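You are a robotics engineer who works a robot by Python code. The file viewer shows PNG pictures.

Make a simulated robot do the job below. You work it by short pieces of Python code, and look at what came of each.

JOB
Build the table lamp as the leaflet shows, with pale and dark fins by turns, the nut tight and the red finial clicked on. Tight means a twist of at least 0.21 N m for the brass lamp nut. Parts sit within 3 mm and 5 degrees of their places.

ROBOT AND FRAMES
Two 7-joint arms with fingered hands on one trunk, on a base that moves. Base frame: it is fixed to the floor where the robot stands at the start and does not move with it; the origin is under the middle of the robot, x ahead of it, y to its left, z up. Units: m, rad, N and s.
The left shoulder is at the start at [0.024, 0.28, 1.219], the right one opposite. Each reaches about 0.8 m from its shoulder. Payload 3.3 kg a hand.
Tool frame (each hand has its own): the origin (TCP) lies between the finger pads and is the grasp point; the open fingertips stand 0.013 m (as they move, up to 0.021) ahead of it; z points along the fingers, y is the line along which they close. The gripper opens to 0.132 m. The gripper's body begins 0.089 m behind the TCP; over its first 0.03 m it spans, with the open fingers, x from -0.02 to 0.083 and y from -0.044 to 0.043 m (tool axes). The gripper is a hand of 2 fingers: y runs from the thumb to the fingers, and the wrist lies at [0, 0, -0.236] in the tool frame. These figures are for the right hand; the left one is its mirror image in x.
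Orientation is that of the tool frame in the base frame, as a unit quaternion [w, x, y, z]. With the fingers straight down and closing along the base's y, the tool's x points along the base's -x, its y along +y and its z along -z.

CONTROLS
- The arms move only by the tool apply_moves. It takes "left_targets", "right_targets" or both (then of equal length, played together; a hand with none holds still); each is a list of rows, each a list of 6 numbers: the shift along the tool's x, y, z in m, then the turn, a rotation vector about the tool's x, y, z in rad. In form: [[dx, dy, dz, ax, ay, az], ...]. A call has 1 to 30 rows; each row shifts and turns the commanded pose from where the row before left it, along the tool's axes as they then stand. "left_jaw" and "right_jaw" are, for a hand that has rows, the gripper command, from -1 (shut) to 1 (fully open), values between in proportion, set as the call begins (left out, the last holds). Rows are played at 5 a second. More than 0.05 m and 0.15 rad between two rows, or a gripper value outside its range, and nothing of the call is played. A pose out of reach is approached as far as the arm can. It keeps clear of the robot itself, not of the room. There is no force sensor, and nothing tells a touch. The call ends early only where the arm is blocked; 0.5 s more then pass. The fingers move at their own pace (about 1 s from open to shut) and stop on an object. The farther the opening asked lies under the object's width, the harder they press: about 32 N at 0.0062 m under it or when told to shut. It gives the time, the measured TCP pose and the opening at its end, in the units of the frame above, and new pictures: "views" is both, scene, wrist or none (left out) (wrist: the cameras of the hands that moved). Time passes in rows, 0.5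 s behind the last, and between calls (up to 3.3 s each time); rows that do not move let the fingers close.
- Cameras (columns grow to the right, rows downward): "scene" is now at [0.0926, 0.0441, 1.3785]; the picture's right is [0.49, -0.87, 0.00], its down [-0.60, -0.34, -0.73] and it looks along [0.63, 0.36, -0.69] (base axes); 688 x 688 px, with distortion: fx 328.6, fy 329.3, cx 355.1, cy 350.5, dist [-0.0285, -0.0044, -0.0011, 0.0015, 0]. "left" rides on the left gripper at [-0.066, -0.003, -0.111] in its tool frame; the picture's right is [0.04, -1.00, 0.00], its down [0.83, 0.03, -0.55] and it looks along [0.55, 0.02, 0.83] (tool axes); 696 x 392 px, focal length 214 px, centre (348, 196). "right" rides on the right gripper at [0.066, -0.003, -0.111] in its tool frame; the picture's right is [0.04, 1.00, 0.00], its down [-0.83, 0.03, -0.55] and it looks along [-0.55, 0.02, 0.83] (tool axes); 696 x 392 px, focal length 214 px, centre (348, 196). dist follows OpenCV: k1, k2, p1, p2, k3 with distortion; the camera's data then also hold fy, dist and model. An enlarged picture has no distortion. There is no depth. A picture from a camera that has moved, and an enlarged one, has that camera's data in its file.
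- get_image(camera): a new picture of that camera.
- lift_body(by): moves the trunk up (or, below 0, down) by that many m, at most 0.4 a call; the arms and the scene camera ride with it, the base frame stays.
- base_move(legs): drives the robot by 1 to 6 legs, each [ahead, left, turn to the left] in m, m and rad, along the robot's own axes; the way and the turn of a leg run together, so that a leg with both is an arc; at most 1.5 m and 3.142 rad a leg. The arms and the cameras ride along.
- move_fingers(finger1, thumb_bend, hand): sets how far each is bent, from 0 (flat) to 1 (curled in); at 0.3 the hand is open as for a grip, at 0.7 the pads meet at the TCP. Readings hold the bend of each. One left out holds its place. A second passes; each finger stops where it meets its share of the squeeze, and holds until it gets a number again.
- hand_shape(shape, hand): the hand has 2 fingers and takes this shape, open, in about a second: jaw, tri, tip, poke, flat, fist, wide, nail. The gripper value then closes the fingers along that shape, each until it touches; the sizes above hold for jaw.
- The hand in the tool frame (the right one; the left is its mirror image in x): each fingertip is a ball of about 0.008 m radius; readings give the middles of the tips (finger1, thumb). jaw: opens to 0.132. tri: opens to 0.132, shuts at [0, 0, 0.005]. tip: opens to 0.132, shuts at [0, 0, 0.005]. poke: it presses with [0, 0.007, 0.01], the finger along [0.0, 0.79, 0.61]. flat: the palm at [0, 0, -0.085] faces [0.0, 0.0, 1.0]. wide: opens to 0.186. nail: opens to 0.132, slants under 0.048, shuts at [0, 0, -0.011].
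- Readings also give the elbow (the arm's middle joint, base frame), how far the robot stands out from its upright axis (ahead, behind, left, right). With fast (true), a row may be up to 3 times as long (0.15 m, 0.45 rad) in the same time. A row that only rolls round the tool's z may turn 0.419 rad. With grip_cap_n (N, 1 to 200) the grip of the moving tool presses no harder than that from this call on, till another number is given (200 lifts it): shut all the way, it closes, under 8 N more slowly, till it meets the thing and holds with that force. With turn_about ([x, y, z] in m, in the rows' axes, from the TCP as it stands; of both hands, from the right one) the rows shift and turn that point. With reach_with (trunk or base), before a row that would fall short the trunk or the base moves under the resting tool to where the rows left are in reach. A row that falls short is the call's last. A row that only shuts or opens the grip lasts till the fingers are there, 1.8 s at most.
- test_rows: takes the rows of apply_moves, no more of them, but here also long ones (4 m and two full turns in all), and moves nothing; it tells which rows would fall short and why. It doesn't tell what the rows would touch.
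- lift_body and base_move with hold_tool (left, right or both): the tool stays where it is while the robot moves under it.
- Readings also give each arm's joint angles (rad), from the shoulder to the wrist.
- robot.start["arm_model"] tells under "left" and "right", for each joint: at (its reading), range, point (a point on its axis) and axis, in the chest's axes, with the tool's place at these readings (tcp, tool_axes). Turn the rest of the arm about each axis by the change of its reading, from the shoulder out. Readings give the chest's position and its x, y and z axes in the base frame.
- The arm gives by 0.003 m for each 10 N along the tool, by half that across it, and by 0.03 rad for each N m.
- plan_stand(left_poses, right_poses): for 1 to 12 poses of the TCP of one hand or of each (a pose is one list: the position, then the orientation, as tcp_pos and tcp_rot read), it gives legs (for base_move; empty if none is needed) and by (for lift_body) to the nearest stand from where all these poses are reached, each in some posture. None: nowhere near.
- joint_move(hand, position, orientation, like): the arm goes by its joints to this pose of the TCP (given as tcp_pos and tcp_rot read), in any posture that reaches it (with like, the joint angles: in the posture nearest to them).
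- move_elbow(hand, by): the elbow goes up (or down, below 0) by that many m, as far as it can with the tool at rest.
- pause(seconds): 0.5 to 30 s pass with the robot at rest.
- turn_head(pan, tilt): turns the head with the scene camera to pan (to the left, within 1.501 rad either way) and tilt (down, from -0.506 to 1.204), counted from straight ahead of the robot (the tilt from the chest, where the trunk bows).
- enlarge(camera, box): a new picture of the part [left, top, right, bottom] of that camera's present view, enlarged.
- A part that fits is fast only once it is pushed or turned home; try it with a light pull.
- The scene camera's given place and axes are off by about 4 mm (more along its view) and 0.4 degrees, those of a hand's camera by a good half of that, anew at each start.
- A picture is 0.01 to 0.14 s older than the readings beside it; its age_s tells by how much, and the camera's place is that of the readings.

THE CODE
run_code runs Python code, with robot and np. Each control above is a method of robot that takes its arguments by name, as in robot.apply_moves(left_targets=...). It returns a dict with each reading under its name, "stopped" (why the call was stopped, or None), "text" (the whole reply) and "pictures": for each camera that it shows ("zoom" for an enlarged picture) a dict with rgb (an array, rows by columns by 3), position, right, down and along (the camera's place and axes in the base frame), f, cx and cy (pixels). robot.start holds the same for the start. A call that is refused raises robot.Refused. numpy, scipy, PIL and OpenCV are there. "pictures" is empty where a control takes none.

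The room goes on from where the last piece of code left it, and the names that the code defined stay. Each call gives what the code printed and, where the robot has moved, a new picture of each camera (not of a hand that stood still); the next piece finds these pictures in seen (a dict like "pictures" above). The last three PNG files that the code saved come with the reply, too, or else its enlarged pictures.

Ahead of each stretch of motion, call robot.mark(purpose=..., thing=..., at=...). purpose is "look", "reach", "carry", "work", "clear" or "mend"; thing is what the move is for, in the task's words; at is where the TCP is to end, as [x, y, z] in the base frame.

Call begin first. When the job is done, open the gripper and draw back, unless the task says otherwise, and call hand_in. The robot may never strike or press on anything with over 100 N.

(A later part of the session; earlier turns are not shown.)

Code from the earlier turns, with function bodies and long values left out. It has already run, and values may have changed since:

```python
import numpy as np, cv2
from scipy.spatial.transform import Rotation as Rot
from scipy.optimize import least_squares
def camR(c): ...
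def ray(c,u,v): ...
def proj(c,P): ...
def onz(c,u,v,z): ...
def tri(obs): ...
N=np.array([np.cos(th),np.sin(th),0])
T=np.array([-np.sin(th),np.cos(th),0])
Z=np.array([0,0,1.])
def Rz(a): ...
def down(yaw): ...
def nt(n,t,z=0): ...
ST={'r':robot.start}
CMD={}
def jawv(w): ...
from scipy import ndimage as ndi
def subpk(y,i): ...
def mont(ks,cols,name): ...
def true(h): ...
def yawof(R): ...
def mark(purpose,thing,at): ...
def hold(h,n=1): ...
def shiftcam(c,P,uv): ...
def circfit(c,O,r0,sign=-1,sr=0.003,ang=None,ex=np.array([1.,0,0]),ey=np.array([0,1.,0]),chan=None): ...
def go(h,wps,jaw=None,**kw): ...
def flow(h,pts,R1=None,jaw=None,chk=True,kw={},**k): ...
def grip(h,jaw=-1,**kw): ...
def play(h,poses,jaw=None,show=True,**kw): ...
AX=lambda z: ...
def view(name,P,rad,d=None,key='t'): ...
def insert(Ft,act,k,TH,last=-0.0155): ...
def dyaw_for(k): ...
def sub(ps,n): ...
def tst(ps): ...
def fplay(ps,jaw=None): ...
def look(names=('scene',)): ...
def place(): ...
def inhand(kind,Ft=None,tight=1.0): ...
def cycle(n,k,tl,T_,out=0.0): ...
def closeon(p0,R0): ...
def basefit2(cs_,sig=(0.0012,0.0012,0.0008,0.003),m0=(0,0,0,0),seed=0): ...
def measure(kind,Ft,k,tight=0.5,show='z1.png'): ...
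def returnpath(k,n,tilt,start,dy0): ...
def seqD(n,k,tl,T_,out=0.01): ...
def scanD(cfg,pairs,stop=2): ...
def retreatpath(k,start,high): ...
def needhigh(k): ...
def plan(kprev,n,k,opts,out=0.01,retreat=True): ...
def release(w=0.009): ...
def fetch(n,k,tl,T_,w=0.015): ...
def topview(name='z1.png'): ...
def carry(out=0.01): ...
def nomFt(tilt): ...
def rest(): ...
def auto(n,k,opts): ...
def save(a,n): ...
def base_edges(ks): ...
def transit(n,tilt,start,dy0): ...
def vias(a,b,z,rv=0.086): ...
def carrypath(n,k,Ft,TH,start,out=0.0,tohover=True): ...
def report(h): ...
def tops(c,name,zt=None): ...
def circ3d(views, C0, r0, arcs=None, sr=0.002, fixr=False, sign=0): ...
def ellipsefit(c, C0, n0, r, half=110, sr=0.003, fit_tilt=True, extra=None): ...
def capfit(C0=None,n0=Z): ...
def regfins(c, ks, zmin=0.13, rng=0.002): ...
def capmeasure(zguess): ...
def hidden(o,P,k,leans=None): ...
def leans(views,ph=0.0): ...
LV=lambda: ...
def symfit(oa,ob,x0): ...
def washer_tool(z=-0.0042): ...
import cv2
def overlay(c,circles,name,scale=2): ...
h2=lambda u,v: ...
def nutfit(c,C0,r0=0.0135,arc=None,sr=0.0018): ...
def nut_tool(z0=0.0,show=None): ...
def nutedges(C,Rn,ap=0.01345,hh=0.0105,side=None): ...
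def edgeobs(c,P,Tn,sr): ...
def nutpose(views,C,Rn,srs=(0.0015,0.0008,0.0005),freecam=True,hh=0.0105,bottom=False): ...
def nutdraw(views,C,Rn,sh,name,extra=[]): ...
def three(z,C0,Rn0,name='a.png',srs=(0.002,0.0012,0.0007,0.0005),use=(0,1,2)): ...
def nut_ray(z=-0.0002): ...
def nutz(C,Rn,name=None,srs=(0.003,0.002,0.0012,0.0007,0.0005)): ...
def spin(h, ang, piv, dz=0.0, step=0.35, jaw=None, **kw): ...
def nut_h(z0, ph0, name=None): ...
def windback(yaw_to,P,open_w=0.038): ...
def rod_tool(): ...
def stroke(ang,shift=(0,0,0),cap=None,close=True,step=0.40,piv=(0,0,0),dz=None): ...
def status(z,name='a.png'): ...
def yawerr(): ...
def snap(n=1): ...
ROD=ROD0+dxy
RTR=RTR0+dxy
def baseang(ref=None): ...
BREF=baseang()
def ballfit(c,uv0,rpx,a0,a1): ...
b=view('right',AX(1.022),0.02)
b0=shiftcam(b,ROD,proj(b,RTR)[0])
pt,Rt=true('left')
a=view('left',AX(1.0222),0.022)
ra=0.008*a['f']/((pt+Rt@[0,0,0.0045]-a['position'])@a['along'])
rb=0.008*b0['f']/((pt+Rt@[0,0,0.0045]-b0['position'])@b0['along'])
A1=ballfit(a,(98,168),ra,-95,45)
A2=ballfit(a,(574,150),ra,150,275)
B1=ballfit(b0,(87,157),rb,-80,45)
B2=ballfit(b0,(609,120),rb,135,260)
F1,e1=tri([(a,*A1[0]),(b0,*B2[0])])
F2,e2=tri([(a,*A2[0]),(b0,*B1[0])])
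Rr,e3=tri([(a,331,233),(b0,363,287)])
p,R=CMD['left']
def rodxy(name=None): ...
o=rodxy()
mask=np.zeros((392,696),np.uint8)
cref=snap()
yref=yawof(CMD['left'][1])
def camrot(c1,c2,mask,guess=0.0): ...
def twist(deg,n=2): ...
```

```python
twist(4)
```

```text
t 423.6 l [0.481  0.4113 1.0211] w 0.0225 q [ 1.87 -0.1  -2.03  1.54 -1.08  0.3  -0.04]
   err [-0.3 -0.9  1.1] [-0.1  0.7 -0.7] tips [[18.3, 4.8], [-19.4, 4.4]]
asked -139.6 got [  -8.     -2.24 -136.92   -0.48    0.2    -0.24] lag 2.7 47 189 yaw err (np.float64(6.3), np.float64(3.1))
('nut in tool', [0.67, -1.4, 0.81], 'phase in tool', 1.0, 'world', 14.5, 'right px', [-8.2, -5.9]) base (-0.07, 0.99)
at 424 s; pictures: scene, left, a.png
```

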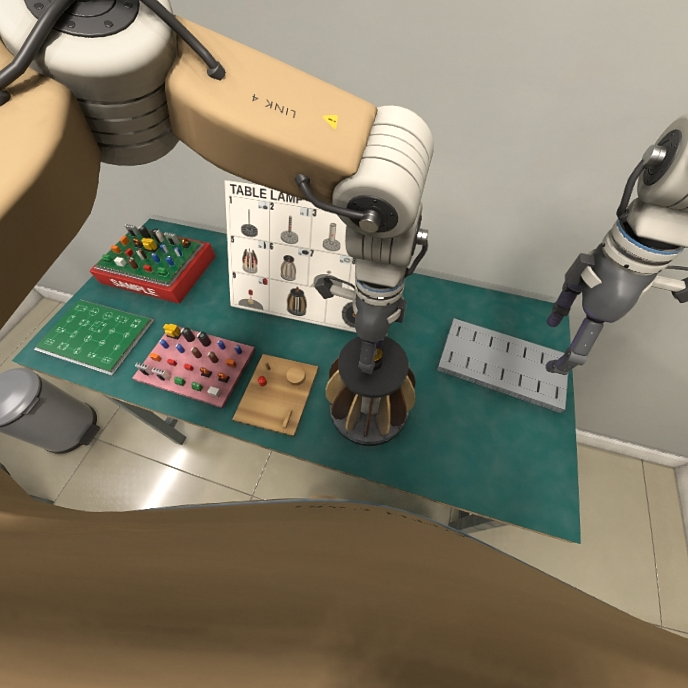

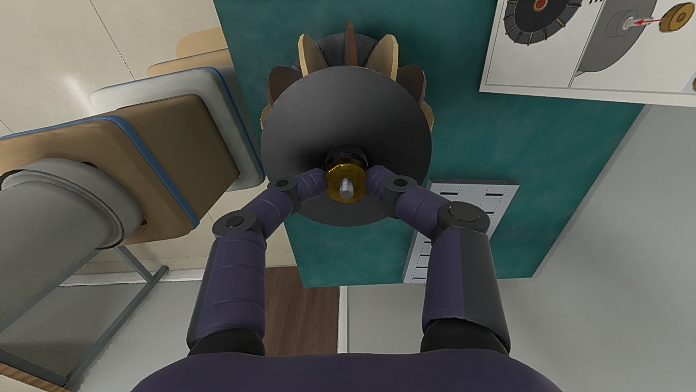

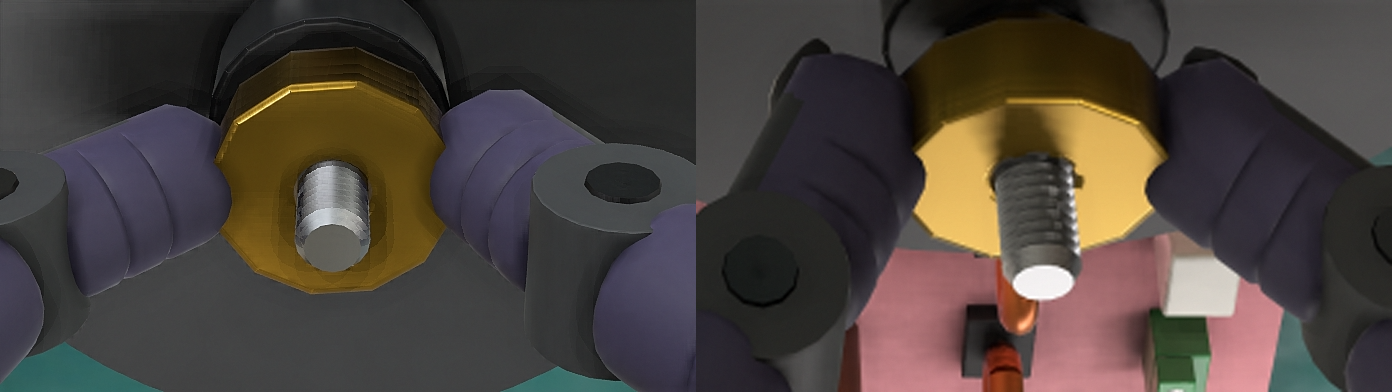

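```python
def scenepts(c1,p1):
    o=np.array(c1['position']); D=np.array([ray(c1,u,v)[1] for u,v in p1])
    t=(0.80-o[2])/np.minimum(D[:,2],-1e-3); Pt=o+D*t[:,None]; n_=Pt@N; t_=Pt@T; on=(n_>0.44)&(n_<0.95)&(t_>-0.13)&(t_<1.2)
    t=np.where(on,t,np.minimum((0.05-o[2])/np.minimum(D[:,2],-1e-3),2.0)); P=o+D*t[:,None]
    nl=np.cos(0.35)*N-np.sin(0.35)*Z; tl=((nt(0.766,0.3,0.80)-o)@nl)/np.maximum(D@nl,1e-3); Pl=o+D*tl[:,None]; lf=(Pl[:,2]>0.80)&(Pl[:,2]<1.1)&(Pl@T>0.235)&(Pl@T<0.65)&(tl<t)
    return np.where(lf[:,None],Pl,P)
def camrot(c1,c2,mask,guess=0.0):
    g1=cv2.cvtColor(np.ascontiguousarray(c1['rgb']),cv2.COLOR_RGB2GRAY); g2=cv2.cvtColor(np.ascontiguousarray(c2['rgb']),cv2.COLOR_RGB2GRAY)
    nrm=lambda g:np.clip(128+200*(np.log(g+20.)-ndi.gaussian_filter(np.log(g+20.),6)),0,255).astype(np.uint8)
    p1=cv2.goodFeaturesToTrack(g1,400,0.008,4,mask=mask)[:,0]; P=scenepts(c1,p1); tcp=CMD['left'][0]
    pr=lambda x,P:proj(c1,tcp+(P-tcp-x[3:])@Rot.from_rotvec(x[:3]).as_matrix())
    K=np.array([[c1['f'],0,c1['cx']],[0,c1['f'],c1['cy']],[0,0,1]]); Rc=camR(c1); H=K@Rc.T@Rz(guess).T@Rc@np.linalg.inv(K)
    g2w=cv2.warpPerspective(g2,H,(696,392),flags=cv2.INTER_CUBIC|cv2.WARP_INVERSE_MAP)
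    x=np.array([0,0,guess,0,0,0.]); i2=pr(x,P); ins=(i2[:,0]>8)&(i2[:,0]<688)&(i2[:,1]>8)&(i2[:,1]<384); P=P[ins]; p1=p1[ins]
    init=cv2.perspectiveTransform(i2[ins][None].astype(np.float32),np.linalg.inv(H))[0]
    p2,st,er=cv2.calcOpticalFlowPyrLK(nrm(g1),nrm(g2w),p1[:,None].copy(),init[:,None].copy(),winSize=(11,11),maxLevel=1,criteria=(3,60,0.001),flags=cv2.OPTFLOW_USE_INITIAL_FLOW)
    k=st[:,0]>0; P=P[k]; p2=cv2.perspectiveTransform(p2[k,0][None],H)[0]
    s_=least_squares(lambda x:np.r_[(pr(x,P)-p2).ravel()/0.15,x[3:]/0.0003],x,loss='cauchy',x_scale=1e-3)
    return (s_.x*1000).round(2),int((np.abs(s_.fun)<2).sum()),len(s_.fun)
dy=yawof(CMD['left'][1])-yref; x=camrot(cref,snap(),mask,dy); print(x,x[0][2]-dy*1000)
twist(8)
```

```text
(array([  -7.44,    1.  , -137.27,    0.41,    0.34,   -0.47]), 169, 311) 2.3563401595463347
t 424.2 l [0.4811 0.4112 1.021 ] w 0.0226 q [ 1.88 -0.11 -2.05  1.54 -1.06  0.32 -0.17]
   err [-0.5 -0.8  1.5] [-0.   0.5 -0.8] tips [[18.3, 4.8], [-19.4, 4.4]]
asked -279.3 got [  -7.12    2.06 -273.79    0.06   -0.11   -0.93] lag 5.5 62 227 yaw err (np.float64(7.3), np.float64(8.0))
('nut in tool', [0.65, -1.52, 1.15], 'phase in tool', 1.8, 'world', 6.0, 'right px', [-8.9, -6.0]) base (-0.01, 0.99)
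at 424 s; pictures: scene, left, a.png
```

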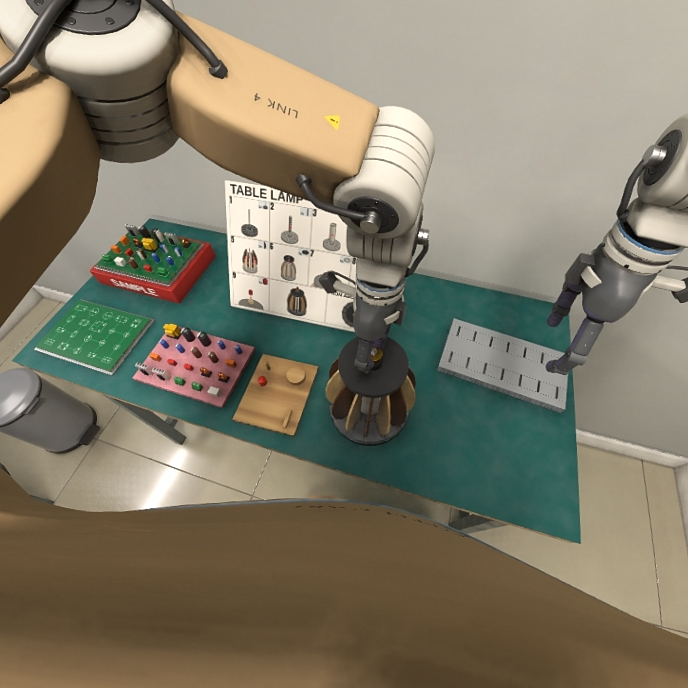

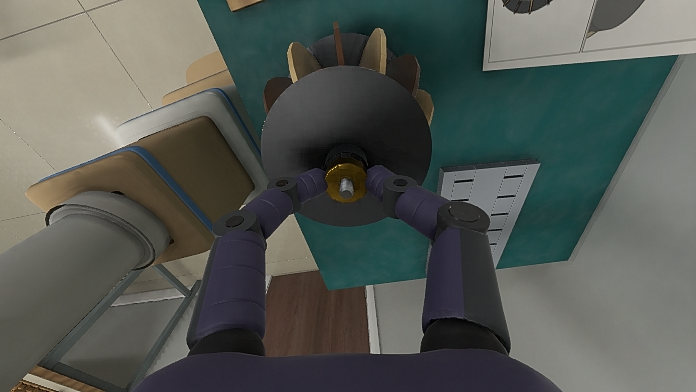

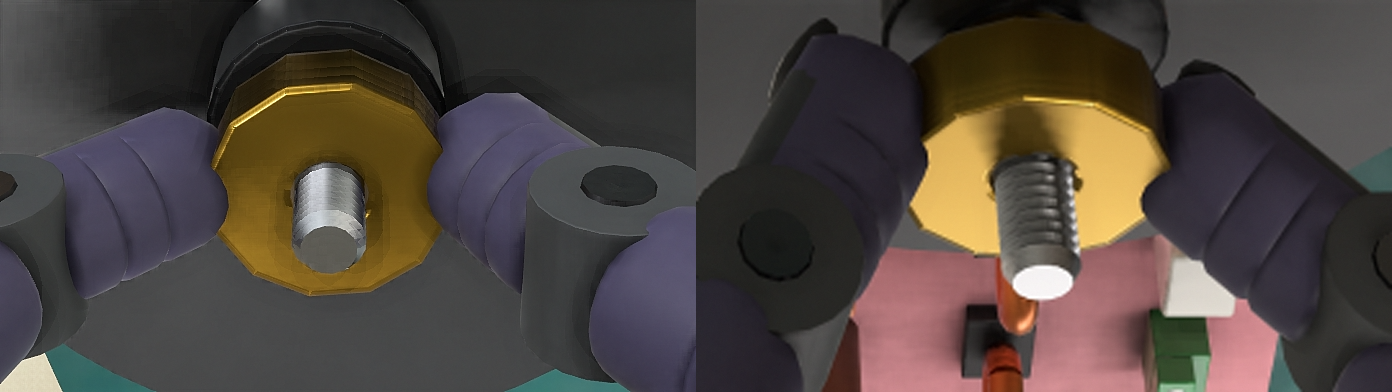

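```python
LAG=5.5; cref=snap(); yref=yawof(CMD['left'][1])
mask=np.zeros((392,696),np.uint8); mask[5:200,450:690]=255; mask[200:385,525:690]=255; mask[240:345,280:420]=255; mask[5:110,5:240]=255
def twist(deg,n=3,corr=(0,0)):
    global cref,yref,LAG
    p,R=CMD['left']; piv=np.array([0.0002,-0.0007,0]); c_=p+R@piv; ps=[]
    for x in np.arange(1,n+1)/n:
        R2=R@Rz(np.radians(deg)*x); ps.append((c_+x*(R@np.r_[corr,0])-R2@piv,R2))
    play('left',ps,show='left'); report('left')
    c2=snap(); dy=(yawof(CMD['left'][1])-yref+np.pi)%(2*np.pi)-np.pi; x,n1,n2=camrot(cref,c2,mask,dy)
    LAG+=x[2]-dy*1000; cref=c2; yref=yawof(CMD['left'][1])
    print('asked',round(dy*1000,1),'got',x,'lag',round(LAG,1),n1,n2,'yaw err',yawerr())
    o=rodxy('a.png'); ba=baseang(BREF); print(o,'base',ba); return o,ba
o,ba=twist(10,corr=(0.0001,-0.0003))
```

```text
t 425.1 l [0.4813 0.4111 1.021 ] w 0.0226 q [ 1.9  -0.13 -2.08  1.54 -1.03  0.34 -0.33]
   err [ 1.1 -1.   1.6] [-0.2  0.3 -0.8] tips [[18.3, 4.8], [-19.4, 4.4]]
asked -174.5 got [   4.38    1.44 -172.46    0.55   -0.88    0.16] lag 7.6 98 235 yaw err (np.float64(9.0), np.float64(8.5))
('nut in tool', [0.58, -0.56, 0.93], 'phase in tool', 3.3, 'world', 27.7, 'right px', [-8.4, -5.2]) base (-0.05, 0.99)
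at 425 s; pictures: scene, left, a.png
```

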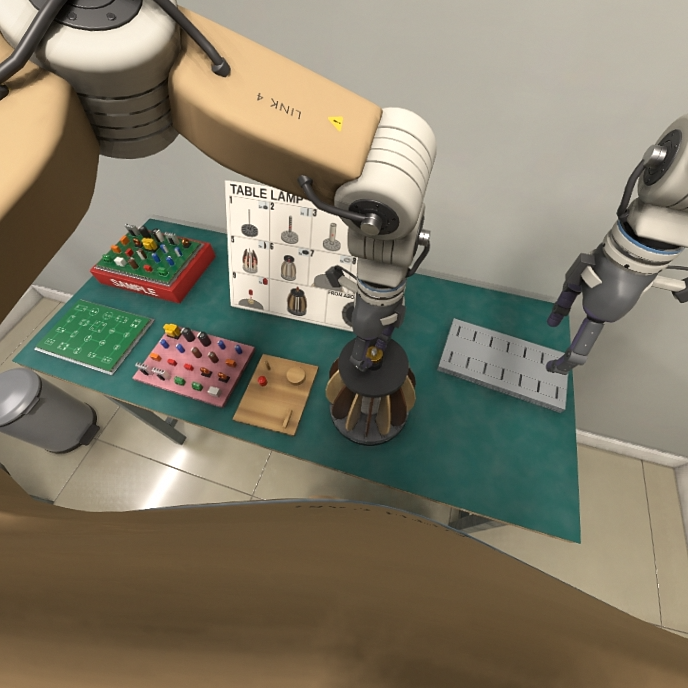

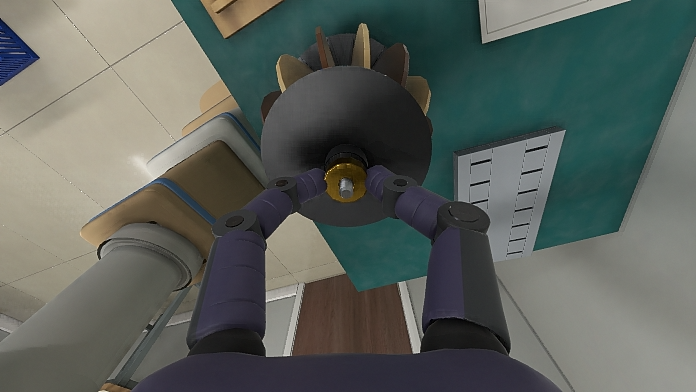

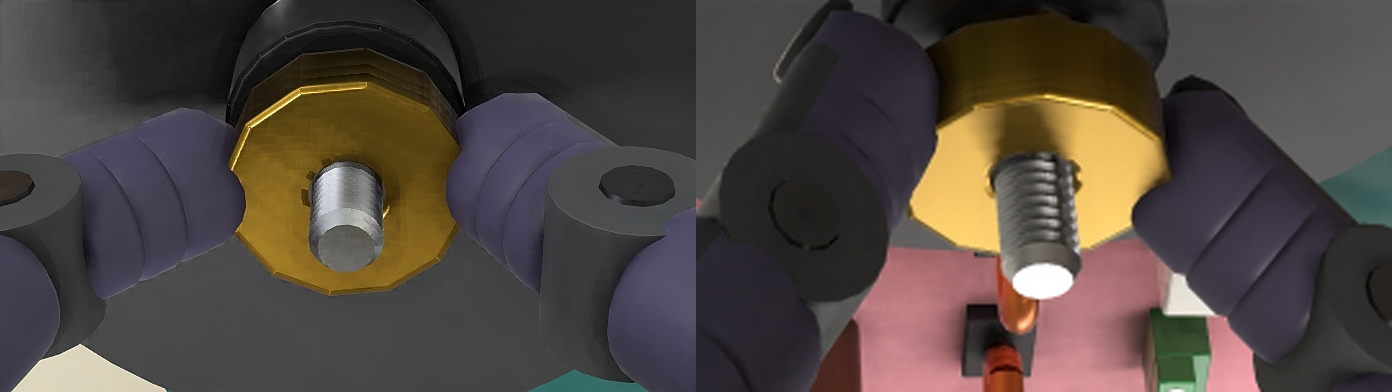

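```python
o,ba=twist(8,corr=(0.0002,0.0))
```

```text
t 426.1 l [0.4813 0.4111 1.0209] w 0.0226 q [ 1.91 -0.13 -2.09  1.54 -1.01  0.35 -0.46]
   err [-0.8 -0.1  0. ] [-0.2  0.4 -0.9] tips [[18.3, 4.8], [-19.4, 4.4]]
asked -139.6 got [  -5.4     0.6  -137.6     0.46    0.07   -0.06] lag 9.6 163 407 yaw err (np.float64(10.6), np.float64(9.0))
('nut in tool', [-0.06, -0.32, 0.03], 'phase in tool', 4.7, 'world', 22.8, 'right px', [8.6, 0.9]) base (-0.02, 0.99)
at 426 s; pictures: scene, left, a.png
```

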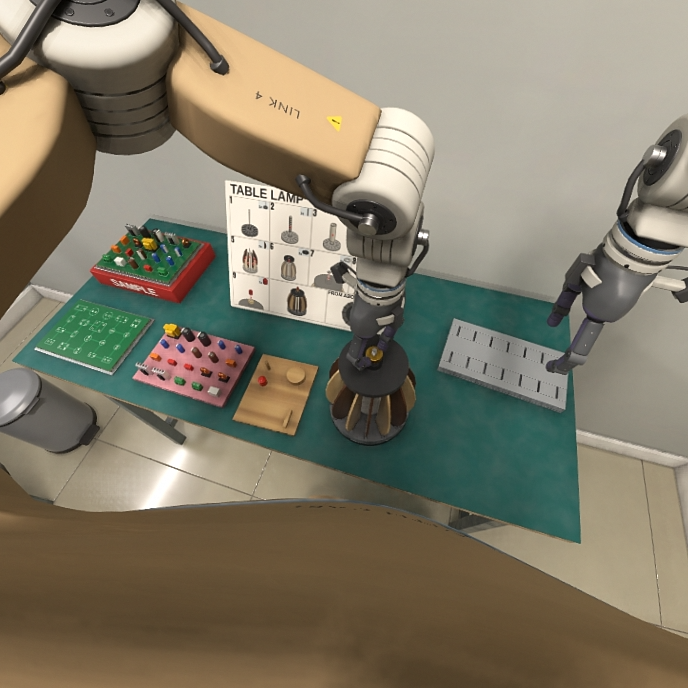

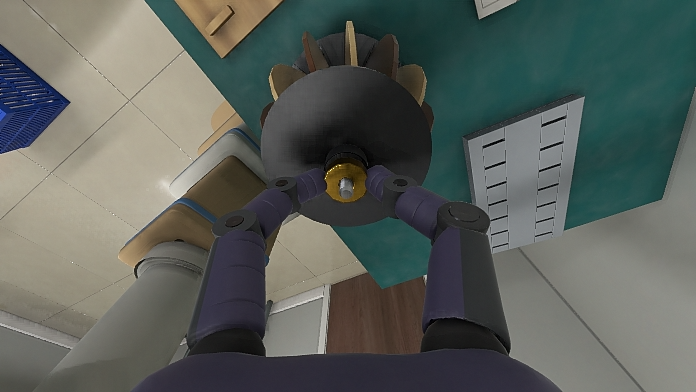

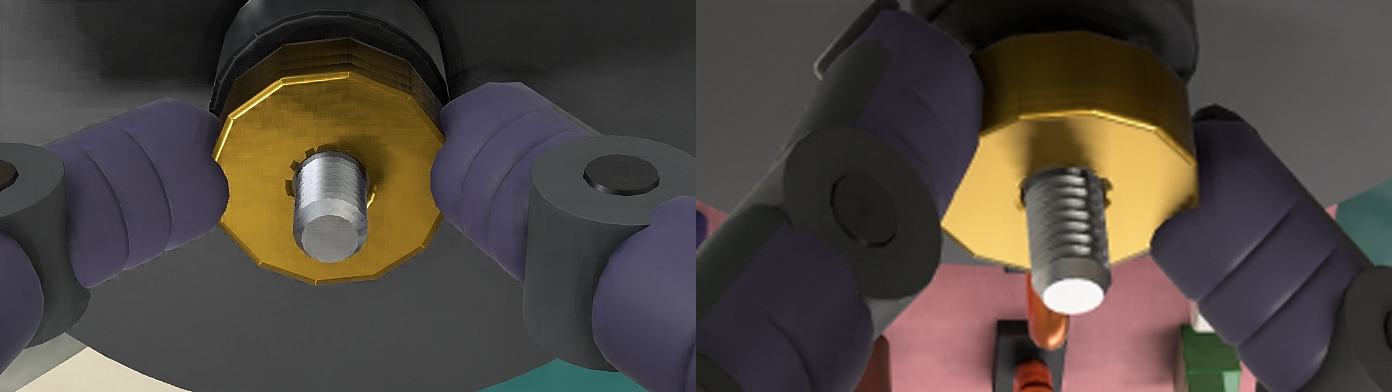

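```python
o,ba=twist(7,corr=(0.0,0.0))
ok=abs(o[1][0]-0.24)<1.5 and ba[1]>0.8
if ok:
    c1=snap(); q1=ST['r']['left_joint angles']; p,R=CMD['left']
    mark('clear','brass lamp nut',[p[0],p[1],1.075])
    grip('left',jaw=jawv(0.042))
    c2=snap(); print(q1,ST['r']['left_joint angles'],yawerr()); print('spring-back',camrot(c1,c2,mask,-0.008))
    print(rodxy('a.png'),baseang(BREF))
```

```text
t 427.0 l [0.4813 0.4111 1.021 ] w 0.0226 q [ 1.92 -0.14 -2.11  1.55 -0.99  0.36 -0.56]
   err [-1.  -1.8  1.4] [-0.3  0.4 -0.8] tips [[18.3, 4.8], [-19.4, 4.4]]
asked -122.2 got [   7.13   -1.73 -120.36    0.02   -0.37    0.15] lag 11.4 234 483 yaw err (np.float64(13.0), np.float64(12.8))
('nut in tool', [-0.47, -0.79, 0.1], 'phase in tool', 5.3, 'world', 16.9, 'right px', [4.9, 1.5]) base (-0.01, 0.99)
t 428.1 l [0.4816 0.4108 1.0208] w 0.0436 q [ 1.93 -0.14 -2.11  1.55 -0.99  0.36 -0.57]
   err [ 0.4 -1.1  0.6] [ 0.   0.1 -1. ] tips [[29.5, 4.9], [-30.0, 3.8]]
[1.925, -0.14, -2.112, 1.55, -0.99, 0.356, -0.565] [1.927, -0.141, -2.114, 1.548, -0.988, 0.358, -0.574] (np.float64(2.7), np.float64(3.9))
spring-back (array([-0.32,  0.86, -9.09,  0.3 , -0.33, -0.15]), 264, 465)
('nut in tool', [0.04, 0.39, -0.37], 'phase in tool', 6.8, 'world', 16.7, 'right px', [12.2, 6.3]) (-0.01, 0.99)
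at 428 s; pictures: scene, left, a.png
```

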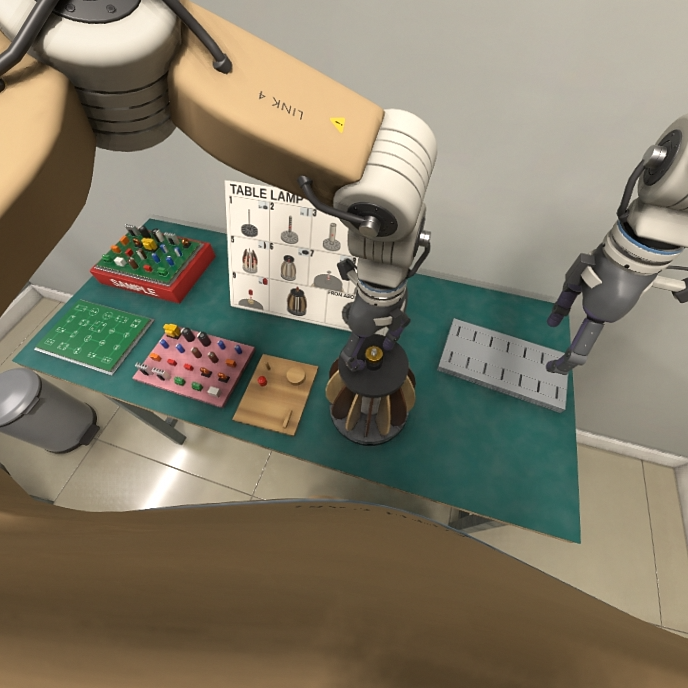

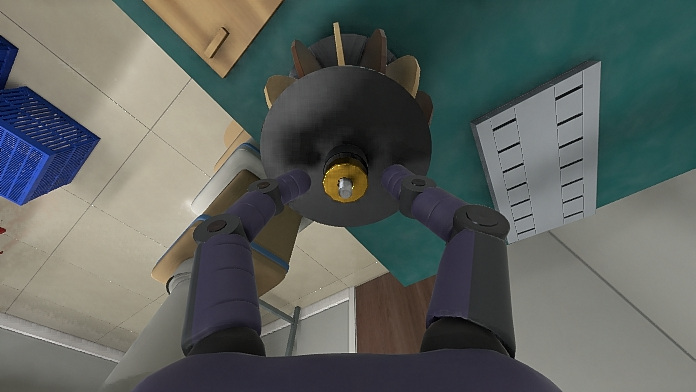

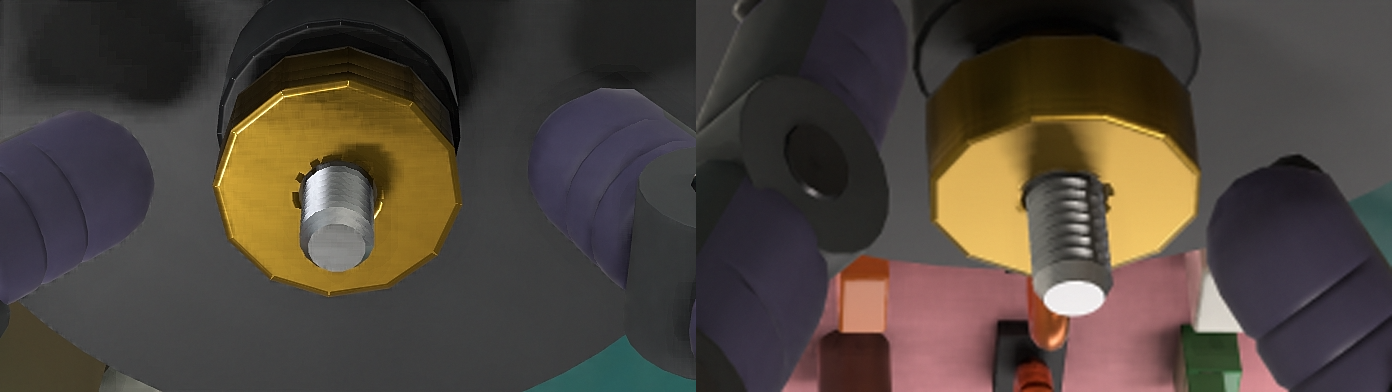

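```python
s=view('scene',[0.4077,0.644,0.82],0.03); Ct,r_,n_=circfit(s,np.array([0.4077,0.644,0.8287]),0.0037,sign=0,sr=0.0015); print(Ct,r_,n_); save(s['rgb'],'c.png')
PF=np.array([Ct[0],Ct[1],0.8287]); p,R=CMD['left']
mark('reach','red finial',[PF[0],PF[1],0.824])
YF=np.radians(62)
flow('left',[[p[0],p[1],1.085],[PF[0]+0.008,PF[1]-0.025,1.07],[PF[0],PF[1],0.90],[PF[0],PF[1],0.85]],R1=down(YF),rad=0.07,v0=0.01,v1=0.005,jaw=jawv(0.040))
pt,Rt=true('left'); print(pt)
a=view('left',PF-[0,0,0.008],0.02); save(a['rgb'],'a.png')
b=view('scene',PF-[0,0,0.0],0.04); save(b['rgb'],'b.png')
```

```text
[0.4067 0.6437 0.8287] 0.003821883314052139 84
t 431.3 l [0.4068 0.6445 0.8501] w 0.04 q [ 1.45  0.54 -2.18  1.55 -0.9  -0.1  -1.39]
   err [0.  1.6 1.9] [0.1 0.8 0.1] tips [[27.8, 4.8], [-29.4, 4.7]]
[0.4067 0.6453 0.8519]
at 431 s; pictures: scene, left, c.png, a.png, b.png
```

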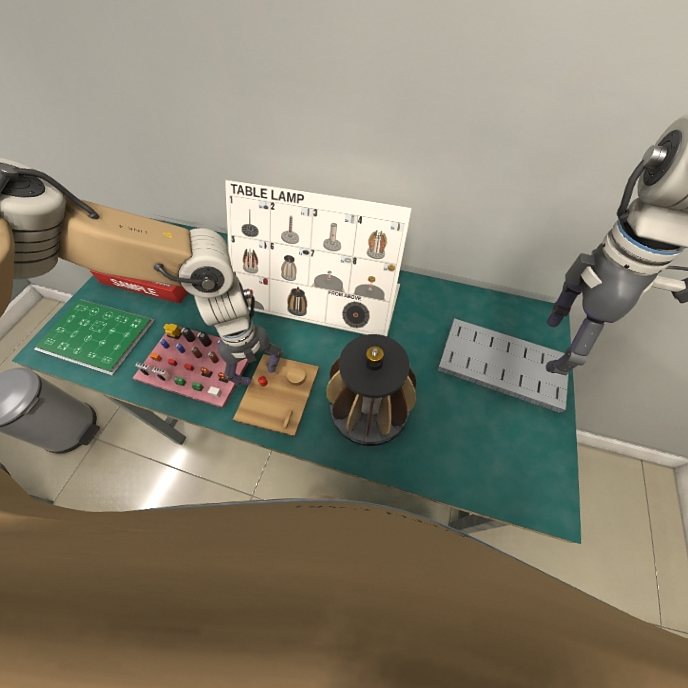

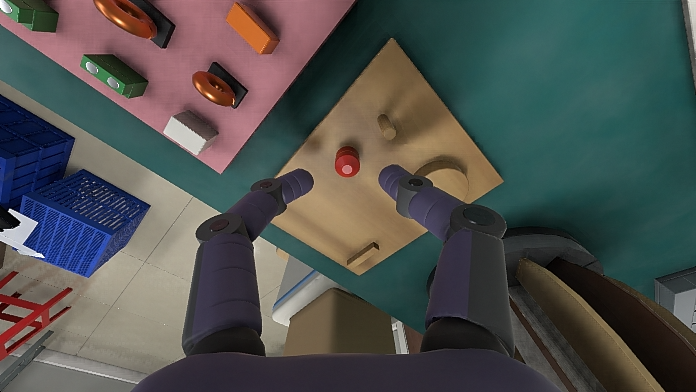

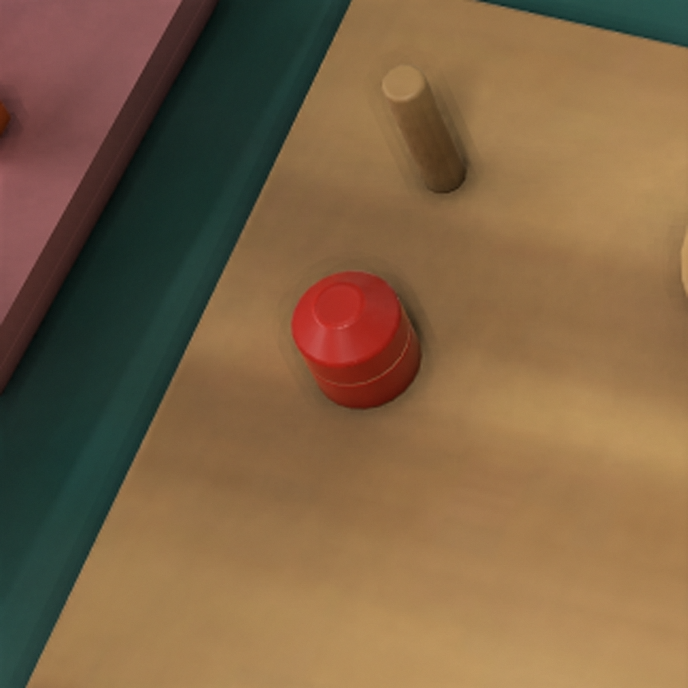

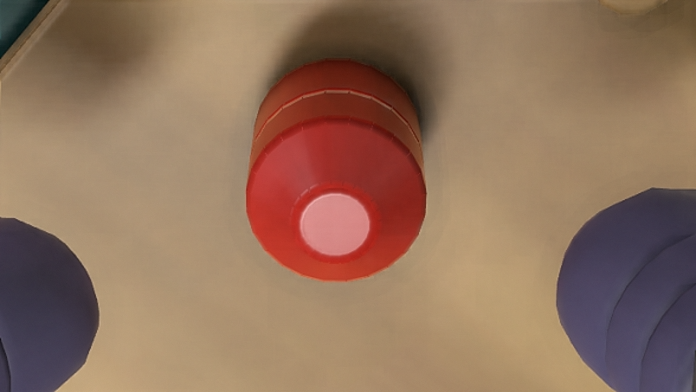

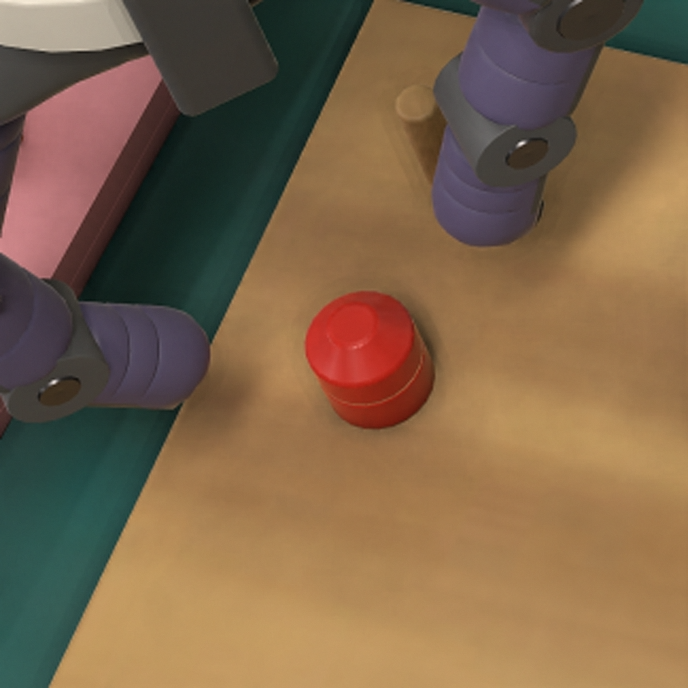

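```python
Pt_,e=tri([(a,335,224),(b,351,326)]); print(Pt_,e,(Rt.T@(Pt_-pt)*1000).round(2))
Pl=onz(a,335,224,0.8287); print((Rt.T@(Pl-pt)*1000).round(2))
cs=[(Pl,0.004,(0,255,0)),(Pl-[0,0,0.005],0.009,(0,255,255)),(Pl-[0,0,0.013],0.009,(255,255,0)),(Pl-[0,0,0.0207],0.009,(255,255,255))]
overlay(a,cs,'a.png');
```

```text
[0.4066 0.6433 0.8291] [0.0001, 0.0001] [ 1.78 -0.98 22.79]
[ 2.   -1.04 23.23]
at 431 s; pictures: a.png
```

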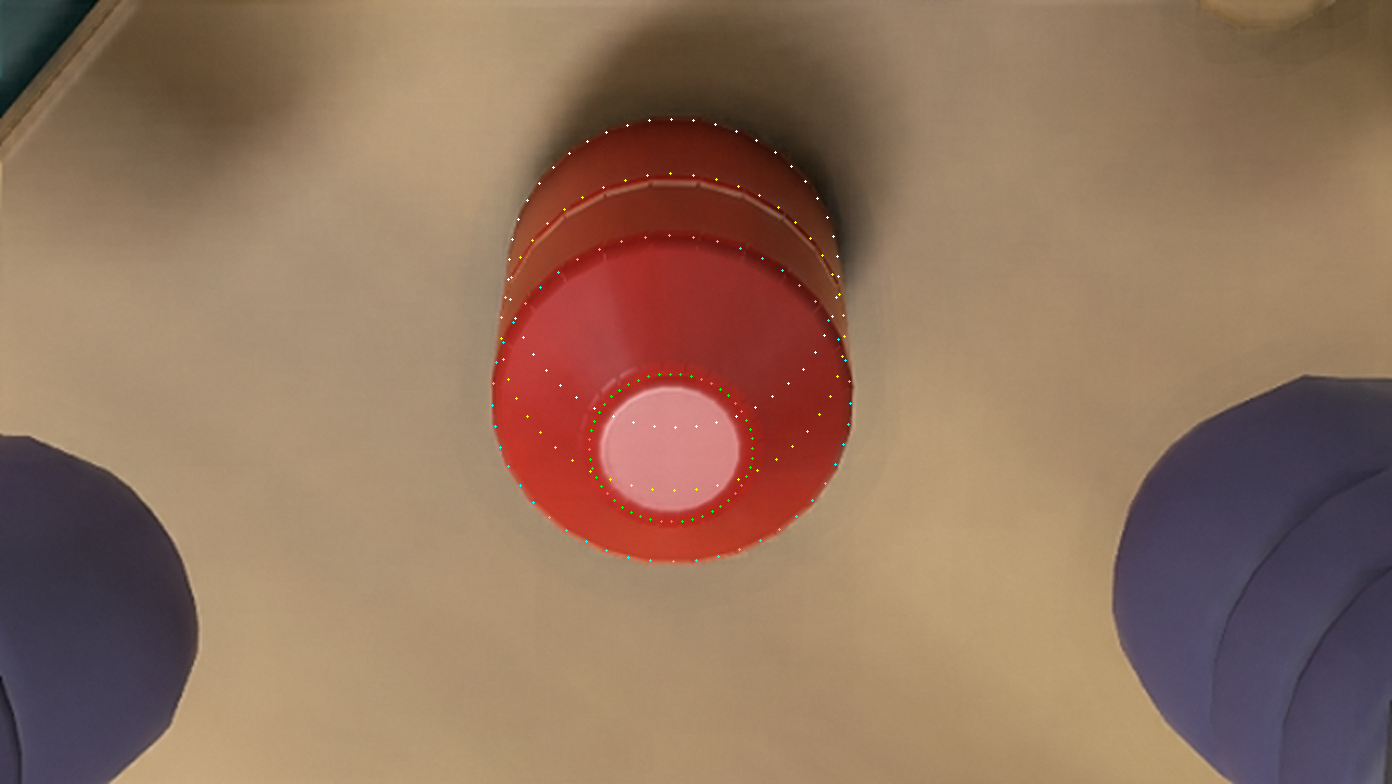

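```python
p,R=CMD['left']
flow('left',[p+R@[0.0014,-0.0004,0.0278]],vmax=0.009,v0=0.005,v1=0.003,jaw=jawv(0.030))
def fin_tool(C0,name=None,useR=False):
    pt,Rt=true('left'); a=view('left',C0-[0,0,0.008],0.018)
    Ca,r_,n_=circfit(a,C0-[0,0,0.005],0.009,sign=0,sr=0.002,ang=yawof(Rt)+np.radians(np.r_[np.arange(-55,56,4),180+np.arange(-55,56,4)]))
    c=view('scene',C0,0.03); Cs,r2,n2=circfit(c,C0,0.0038,sign=0,sr=0.0015)
    Cl,r3,n3=circfit(a,Ca+[0,0,0.005],0.0037,sign=0,sr=0.0012)
    P,e=tri([(a,*proj(a,Cl)[0]),(c,*proj(c,Cs)[0])])
    print('left shoulder',(Rt.T@(Ca-pt)*1000).round(2),round(r_*1000,2),n_,'top',(Rt.T@(Cl-pt)*1000).round(2),round(r3*1000,2),n3,'tri',(Rt.T@(P-pt)*1000).round(2),e,round(r2*1000,2),n2)
    if name: mont([a['rgb'],c['rgb']],2,name)
    return P
P=fin_tool(np.array([0.4066,0.6433,0.829]),'a.png')
```

```text
t 432.5 l [0.4056 0.6419 0.8229] w 0.0295 q [ 1.34  0.52 -2.14  1.44 -0.87 -0.12 -1.46]
   err [-2.  -0.1  1.3] [-0.8 -0.4  0.7] tips [[21.8, 4.3], [-23.5, 3.8]]
left shoulder [-2.24 -1.2  -0.54] 10.27 32 top [-1.11 -0.89 -5.53] 3.63 38 tri [-1.55 -1.29 -6.28] [0.0004, 0.0004] 4.08 68
at 433 s; pictures: scene, left, a.png
```

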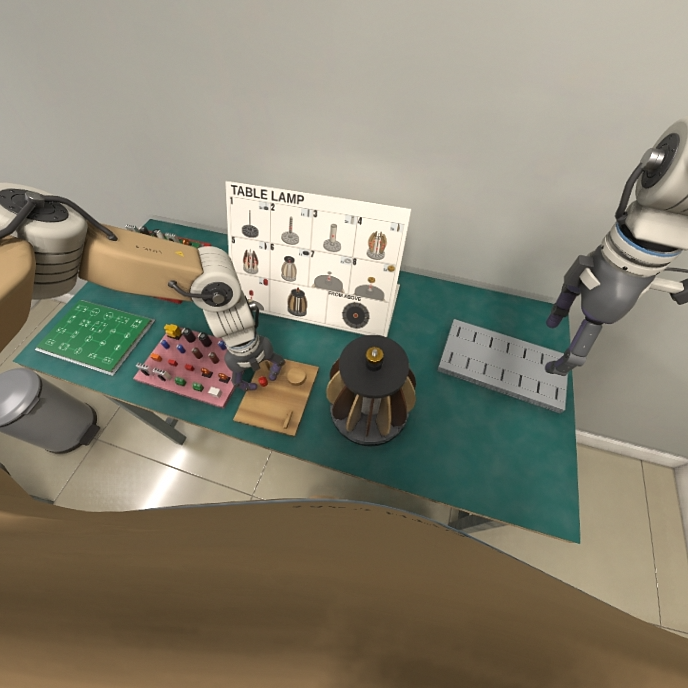

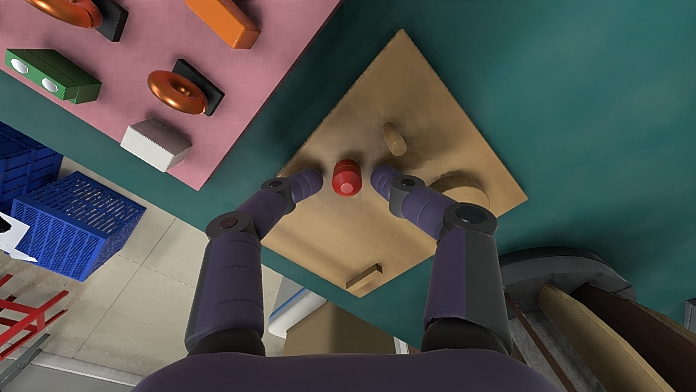

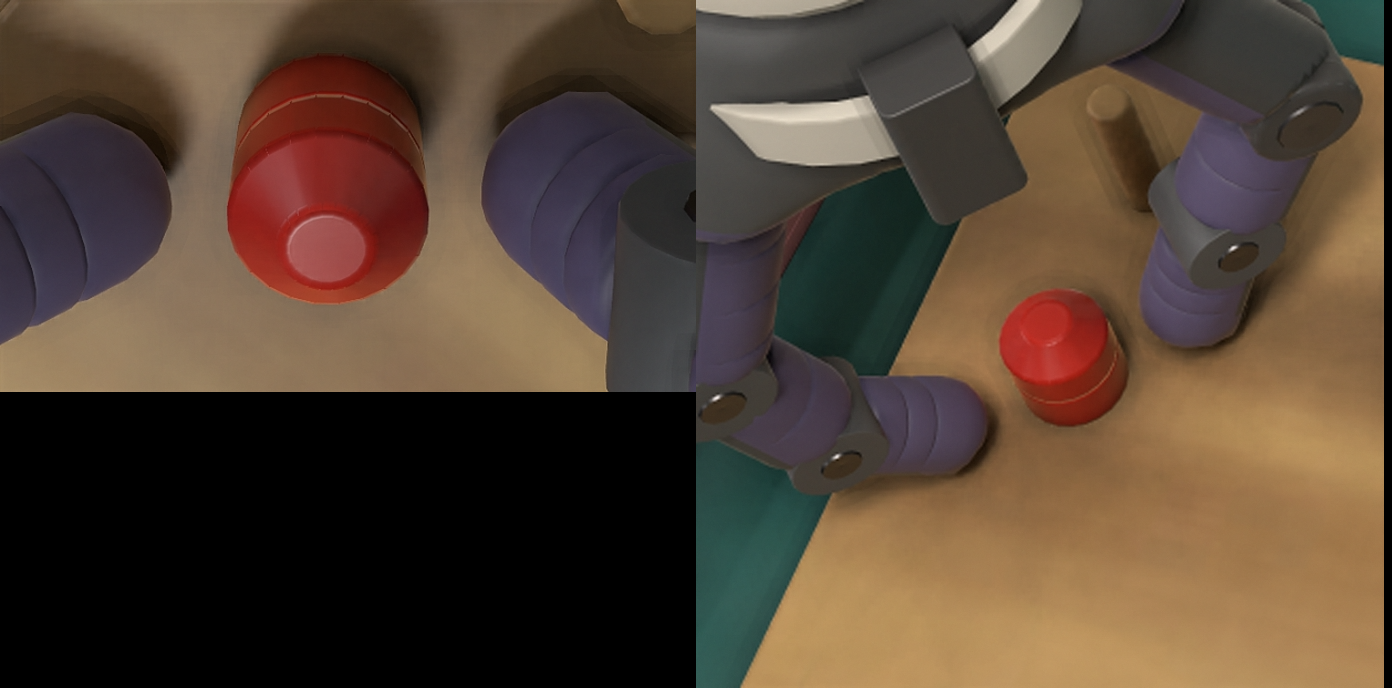

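```python
p,R=CMD['left']
go('left',[(p+R@[-0.0012,-0.0002,-0.0003],None,dict(n=2))])
P=fin_tool(np.array([0.4066,0.6433,0.829]),'a.png')
pt,Rt=true('left'); ex=(Rt.T@(P-pt))[0]
if abs(ex-0.0002)<0.0009:
    r=play('left',hold('left',2),jaw=-1,grip_cap_n=12,show='left'); report('left')
    P=fin_tool(P,'a.png')
```

```text
t 433.1 l [0.4066 0.6418 0.822 ] w 0.031 q [ 1.34  0.52 -2.14  1.44 -0.87 -0.12 -1.46]
   err [-0.8  0.4 -0.2] [-0.5 -1.5 -0.5] tips [[23.4, 5.6], [-23.5, 3.8]]
left shoulder [ 0.34 -1.04 -1.73] 8.59 46 top [ 0.   -0.85 -6.73] 3.41 90 tri [ 0.06 -0.73 -6.64] [0.0001, 0.0001] 4.08 73
t 434.0 l [0.407  0.6422 0.8223] w 0.0168 q [ 1.34  0.52 -2.14  1.44 -0.87 -0.12 -1.46]
   err [-0.9  0.2  1.4] [-0.1 -1.1 -0.2] tips [[15.8, 4.8], [-16.6, 4.8]]
left shoulder [-1.06 -0.7   0.03] 9.52 26 top [ 0.29 -0.2  -4.96] 3.52 31 tri [ 0.11 -0.14 -5.26] [0.0001, 0.0001] 4.13 77
at 434 s; pictures: scene, left, a.png
```

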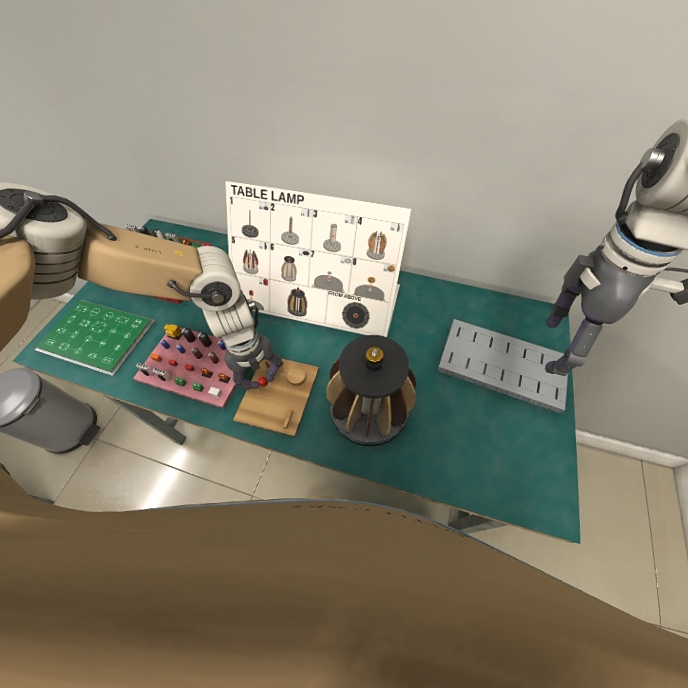

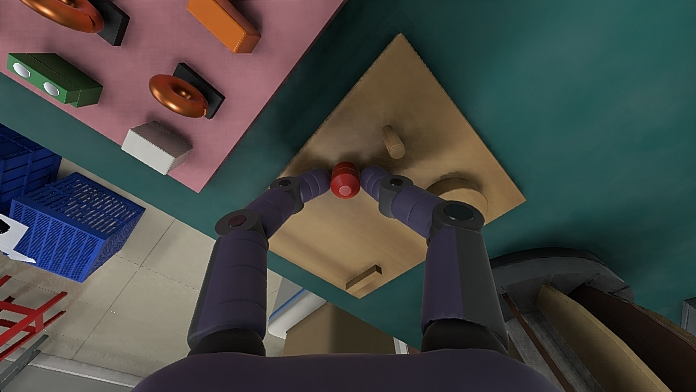

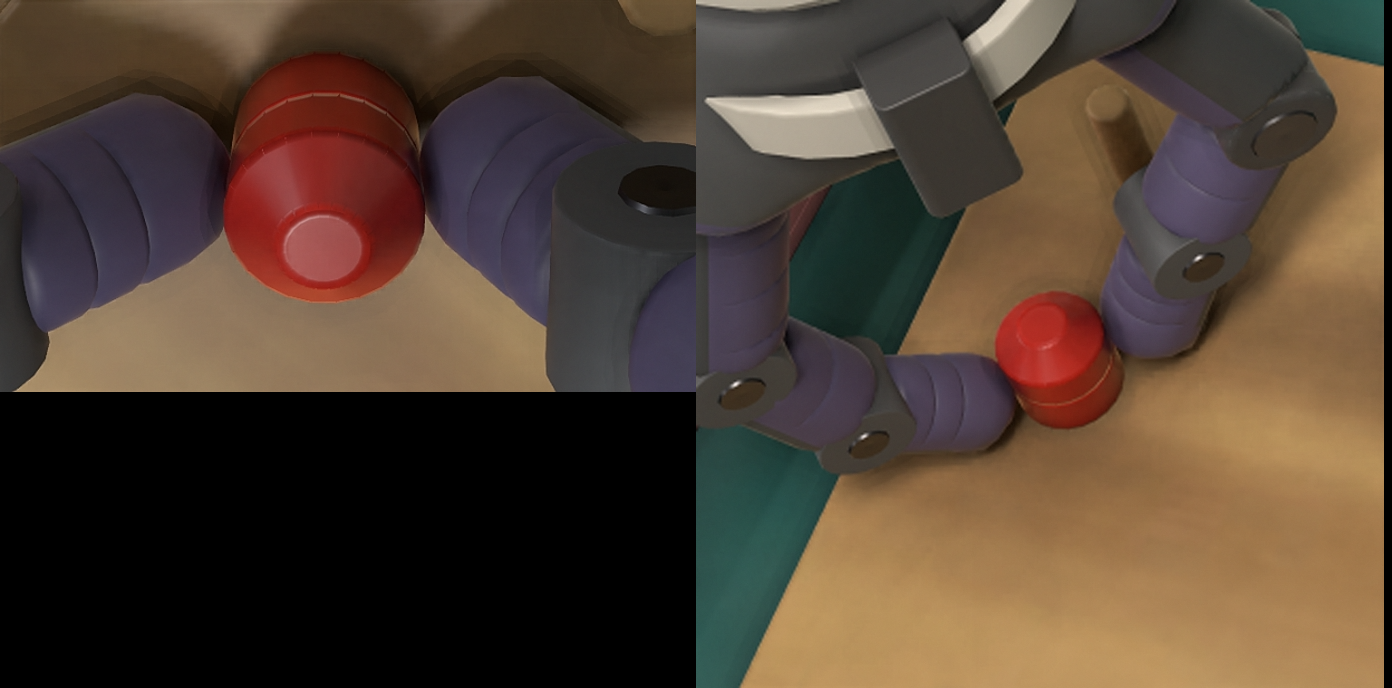

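```python
mark('carry','red finial',[ROD[0],ROD[1],1.038])
p,R=CMD['left']; goal=np.array([ROD[0],ROD[1],1.0545])
flow('left',[[p[0],p[1],0.90],[p[0]+0.008,p[1]-0.025,1.085],[goal[0]-0.008,goal[1]+0.025,1.095],goal],R1=down(np.radians(85)),rad=0.08,rot=(0.15,0.9),v0=0.005,v1=0.004,vmax=0.04,acc=0.01)
def v3(z):
    a=view('left',AX(z),0.022); b=view('right',AX(z),0.022); c=view('scene',AX(z),0.03); return a,b,c
a,b,c=v3(1.042)
save(a['rgb'],'a.png'); save(b['rgb'],'b.png'); save(c['rgb'],'c.png')
```

```text
t 437.4 l [0.4827 0.4081 1.0534] w 0.0166 q [ 1.89 -0.09 -1.92  1.52 -1.21  0.32 -0.38]
   err [ 0.7 -1.9  0.9] [ 0.8 -2.  -1.1] tips [[14.1, 4.2], [-14.4, 4.2]]
at 437 s; pictures: scene, left, a.png, b.png, c.png
```

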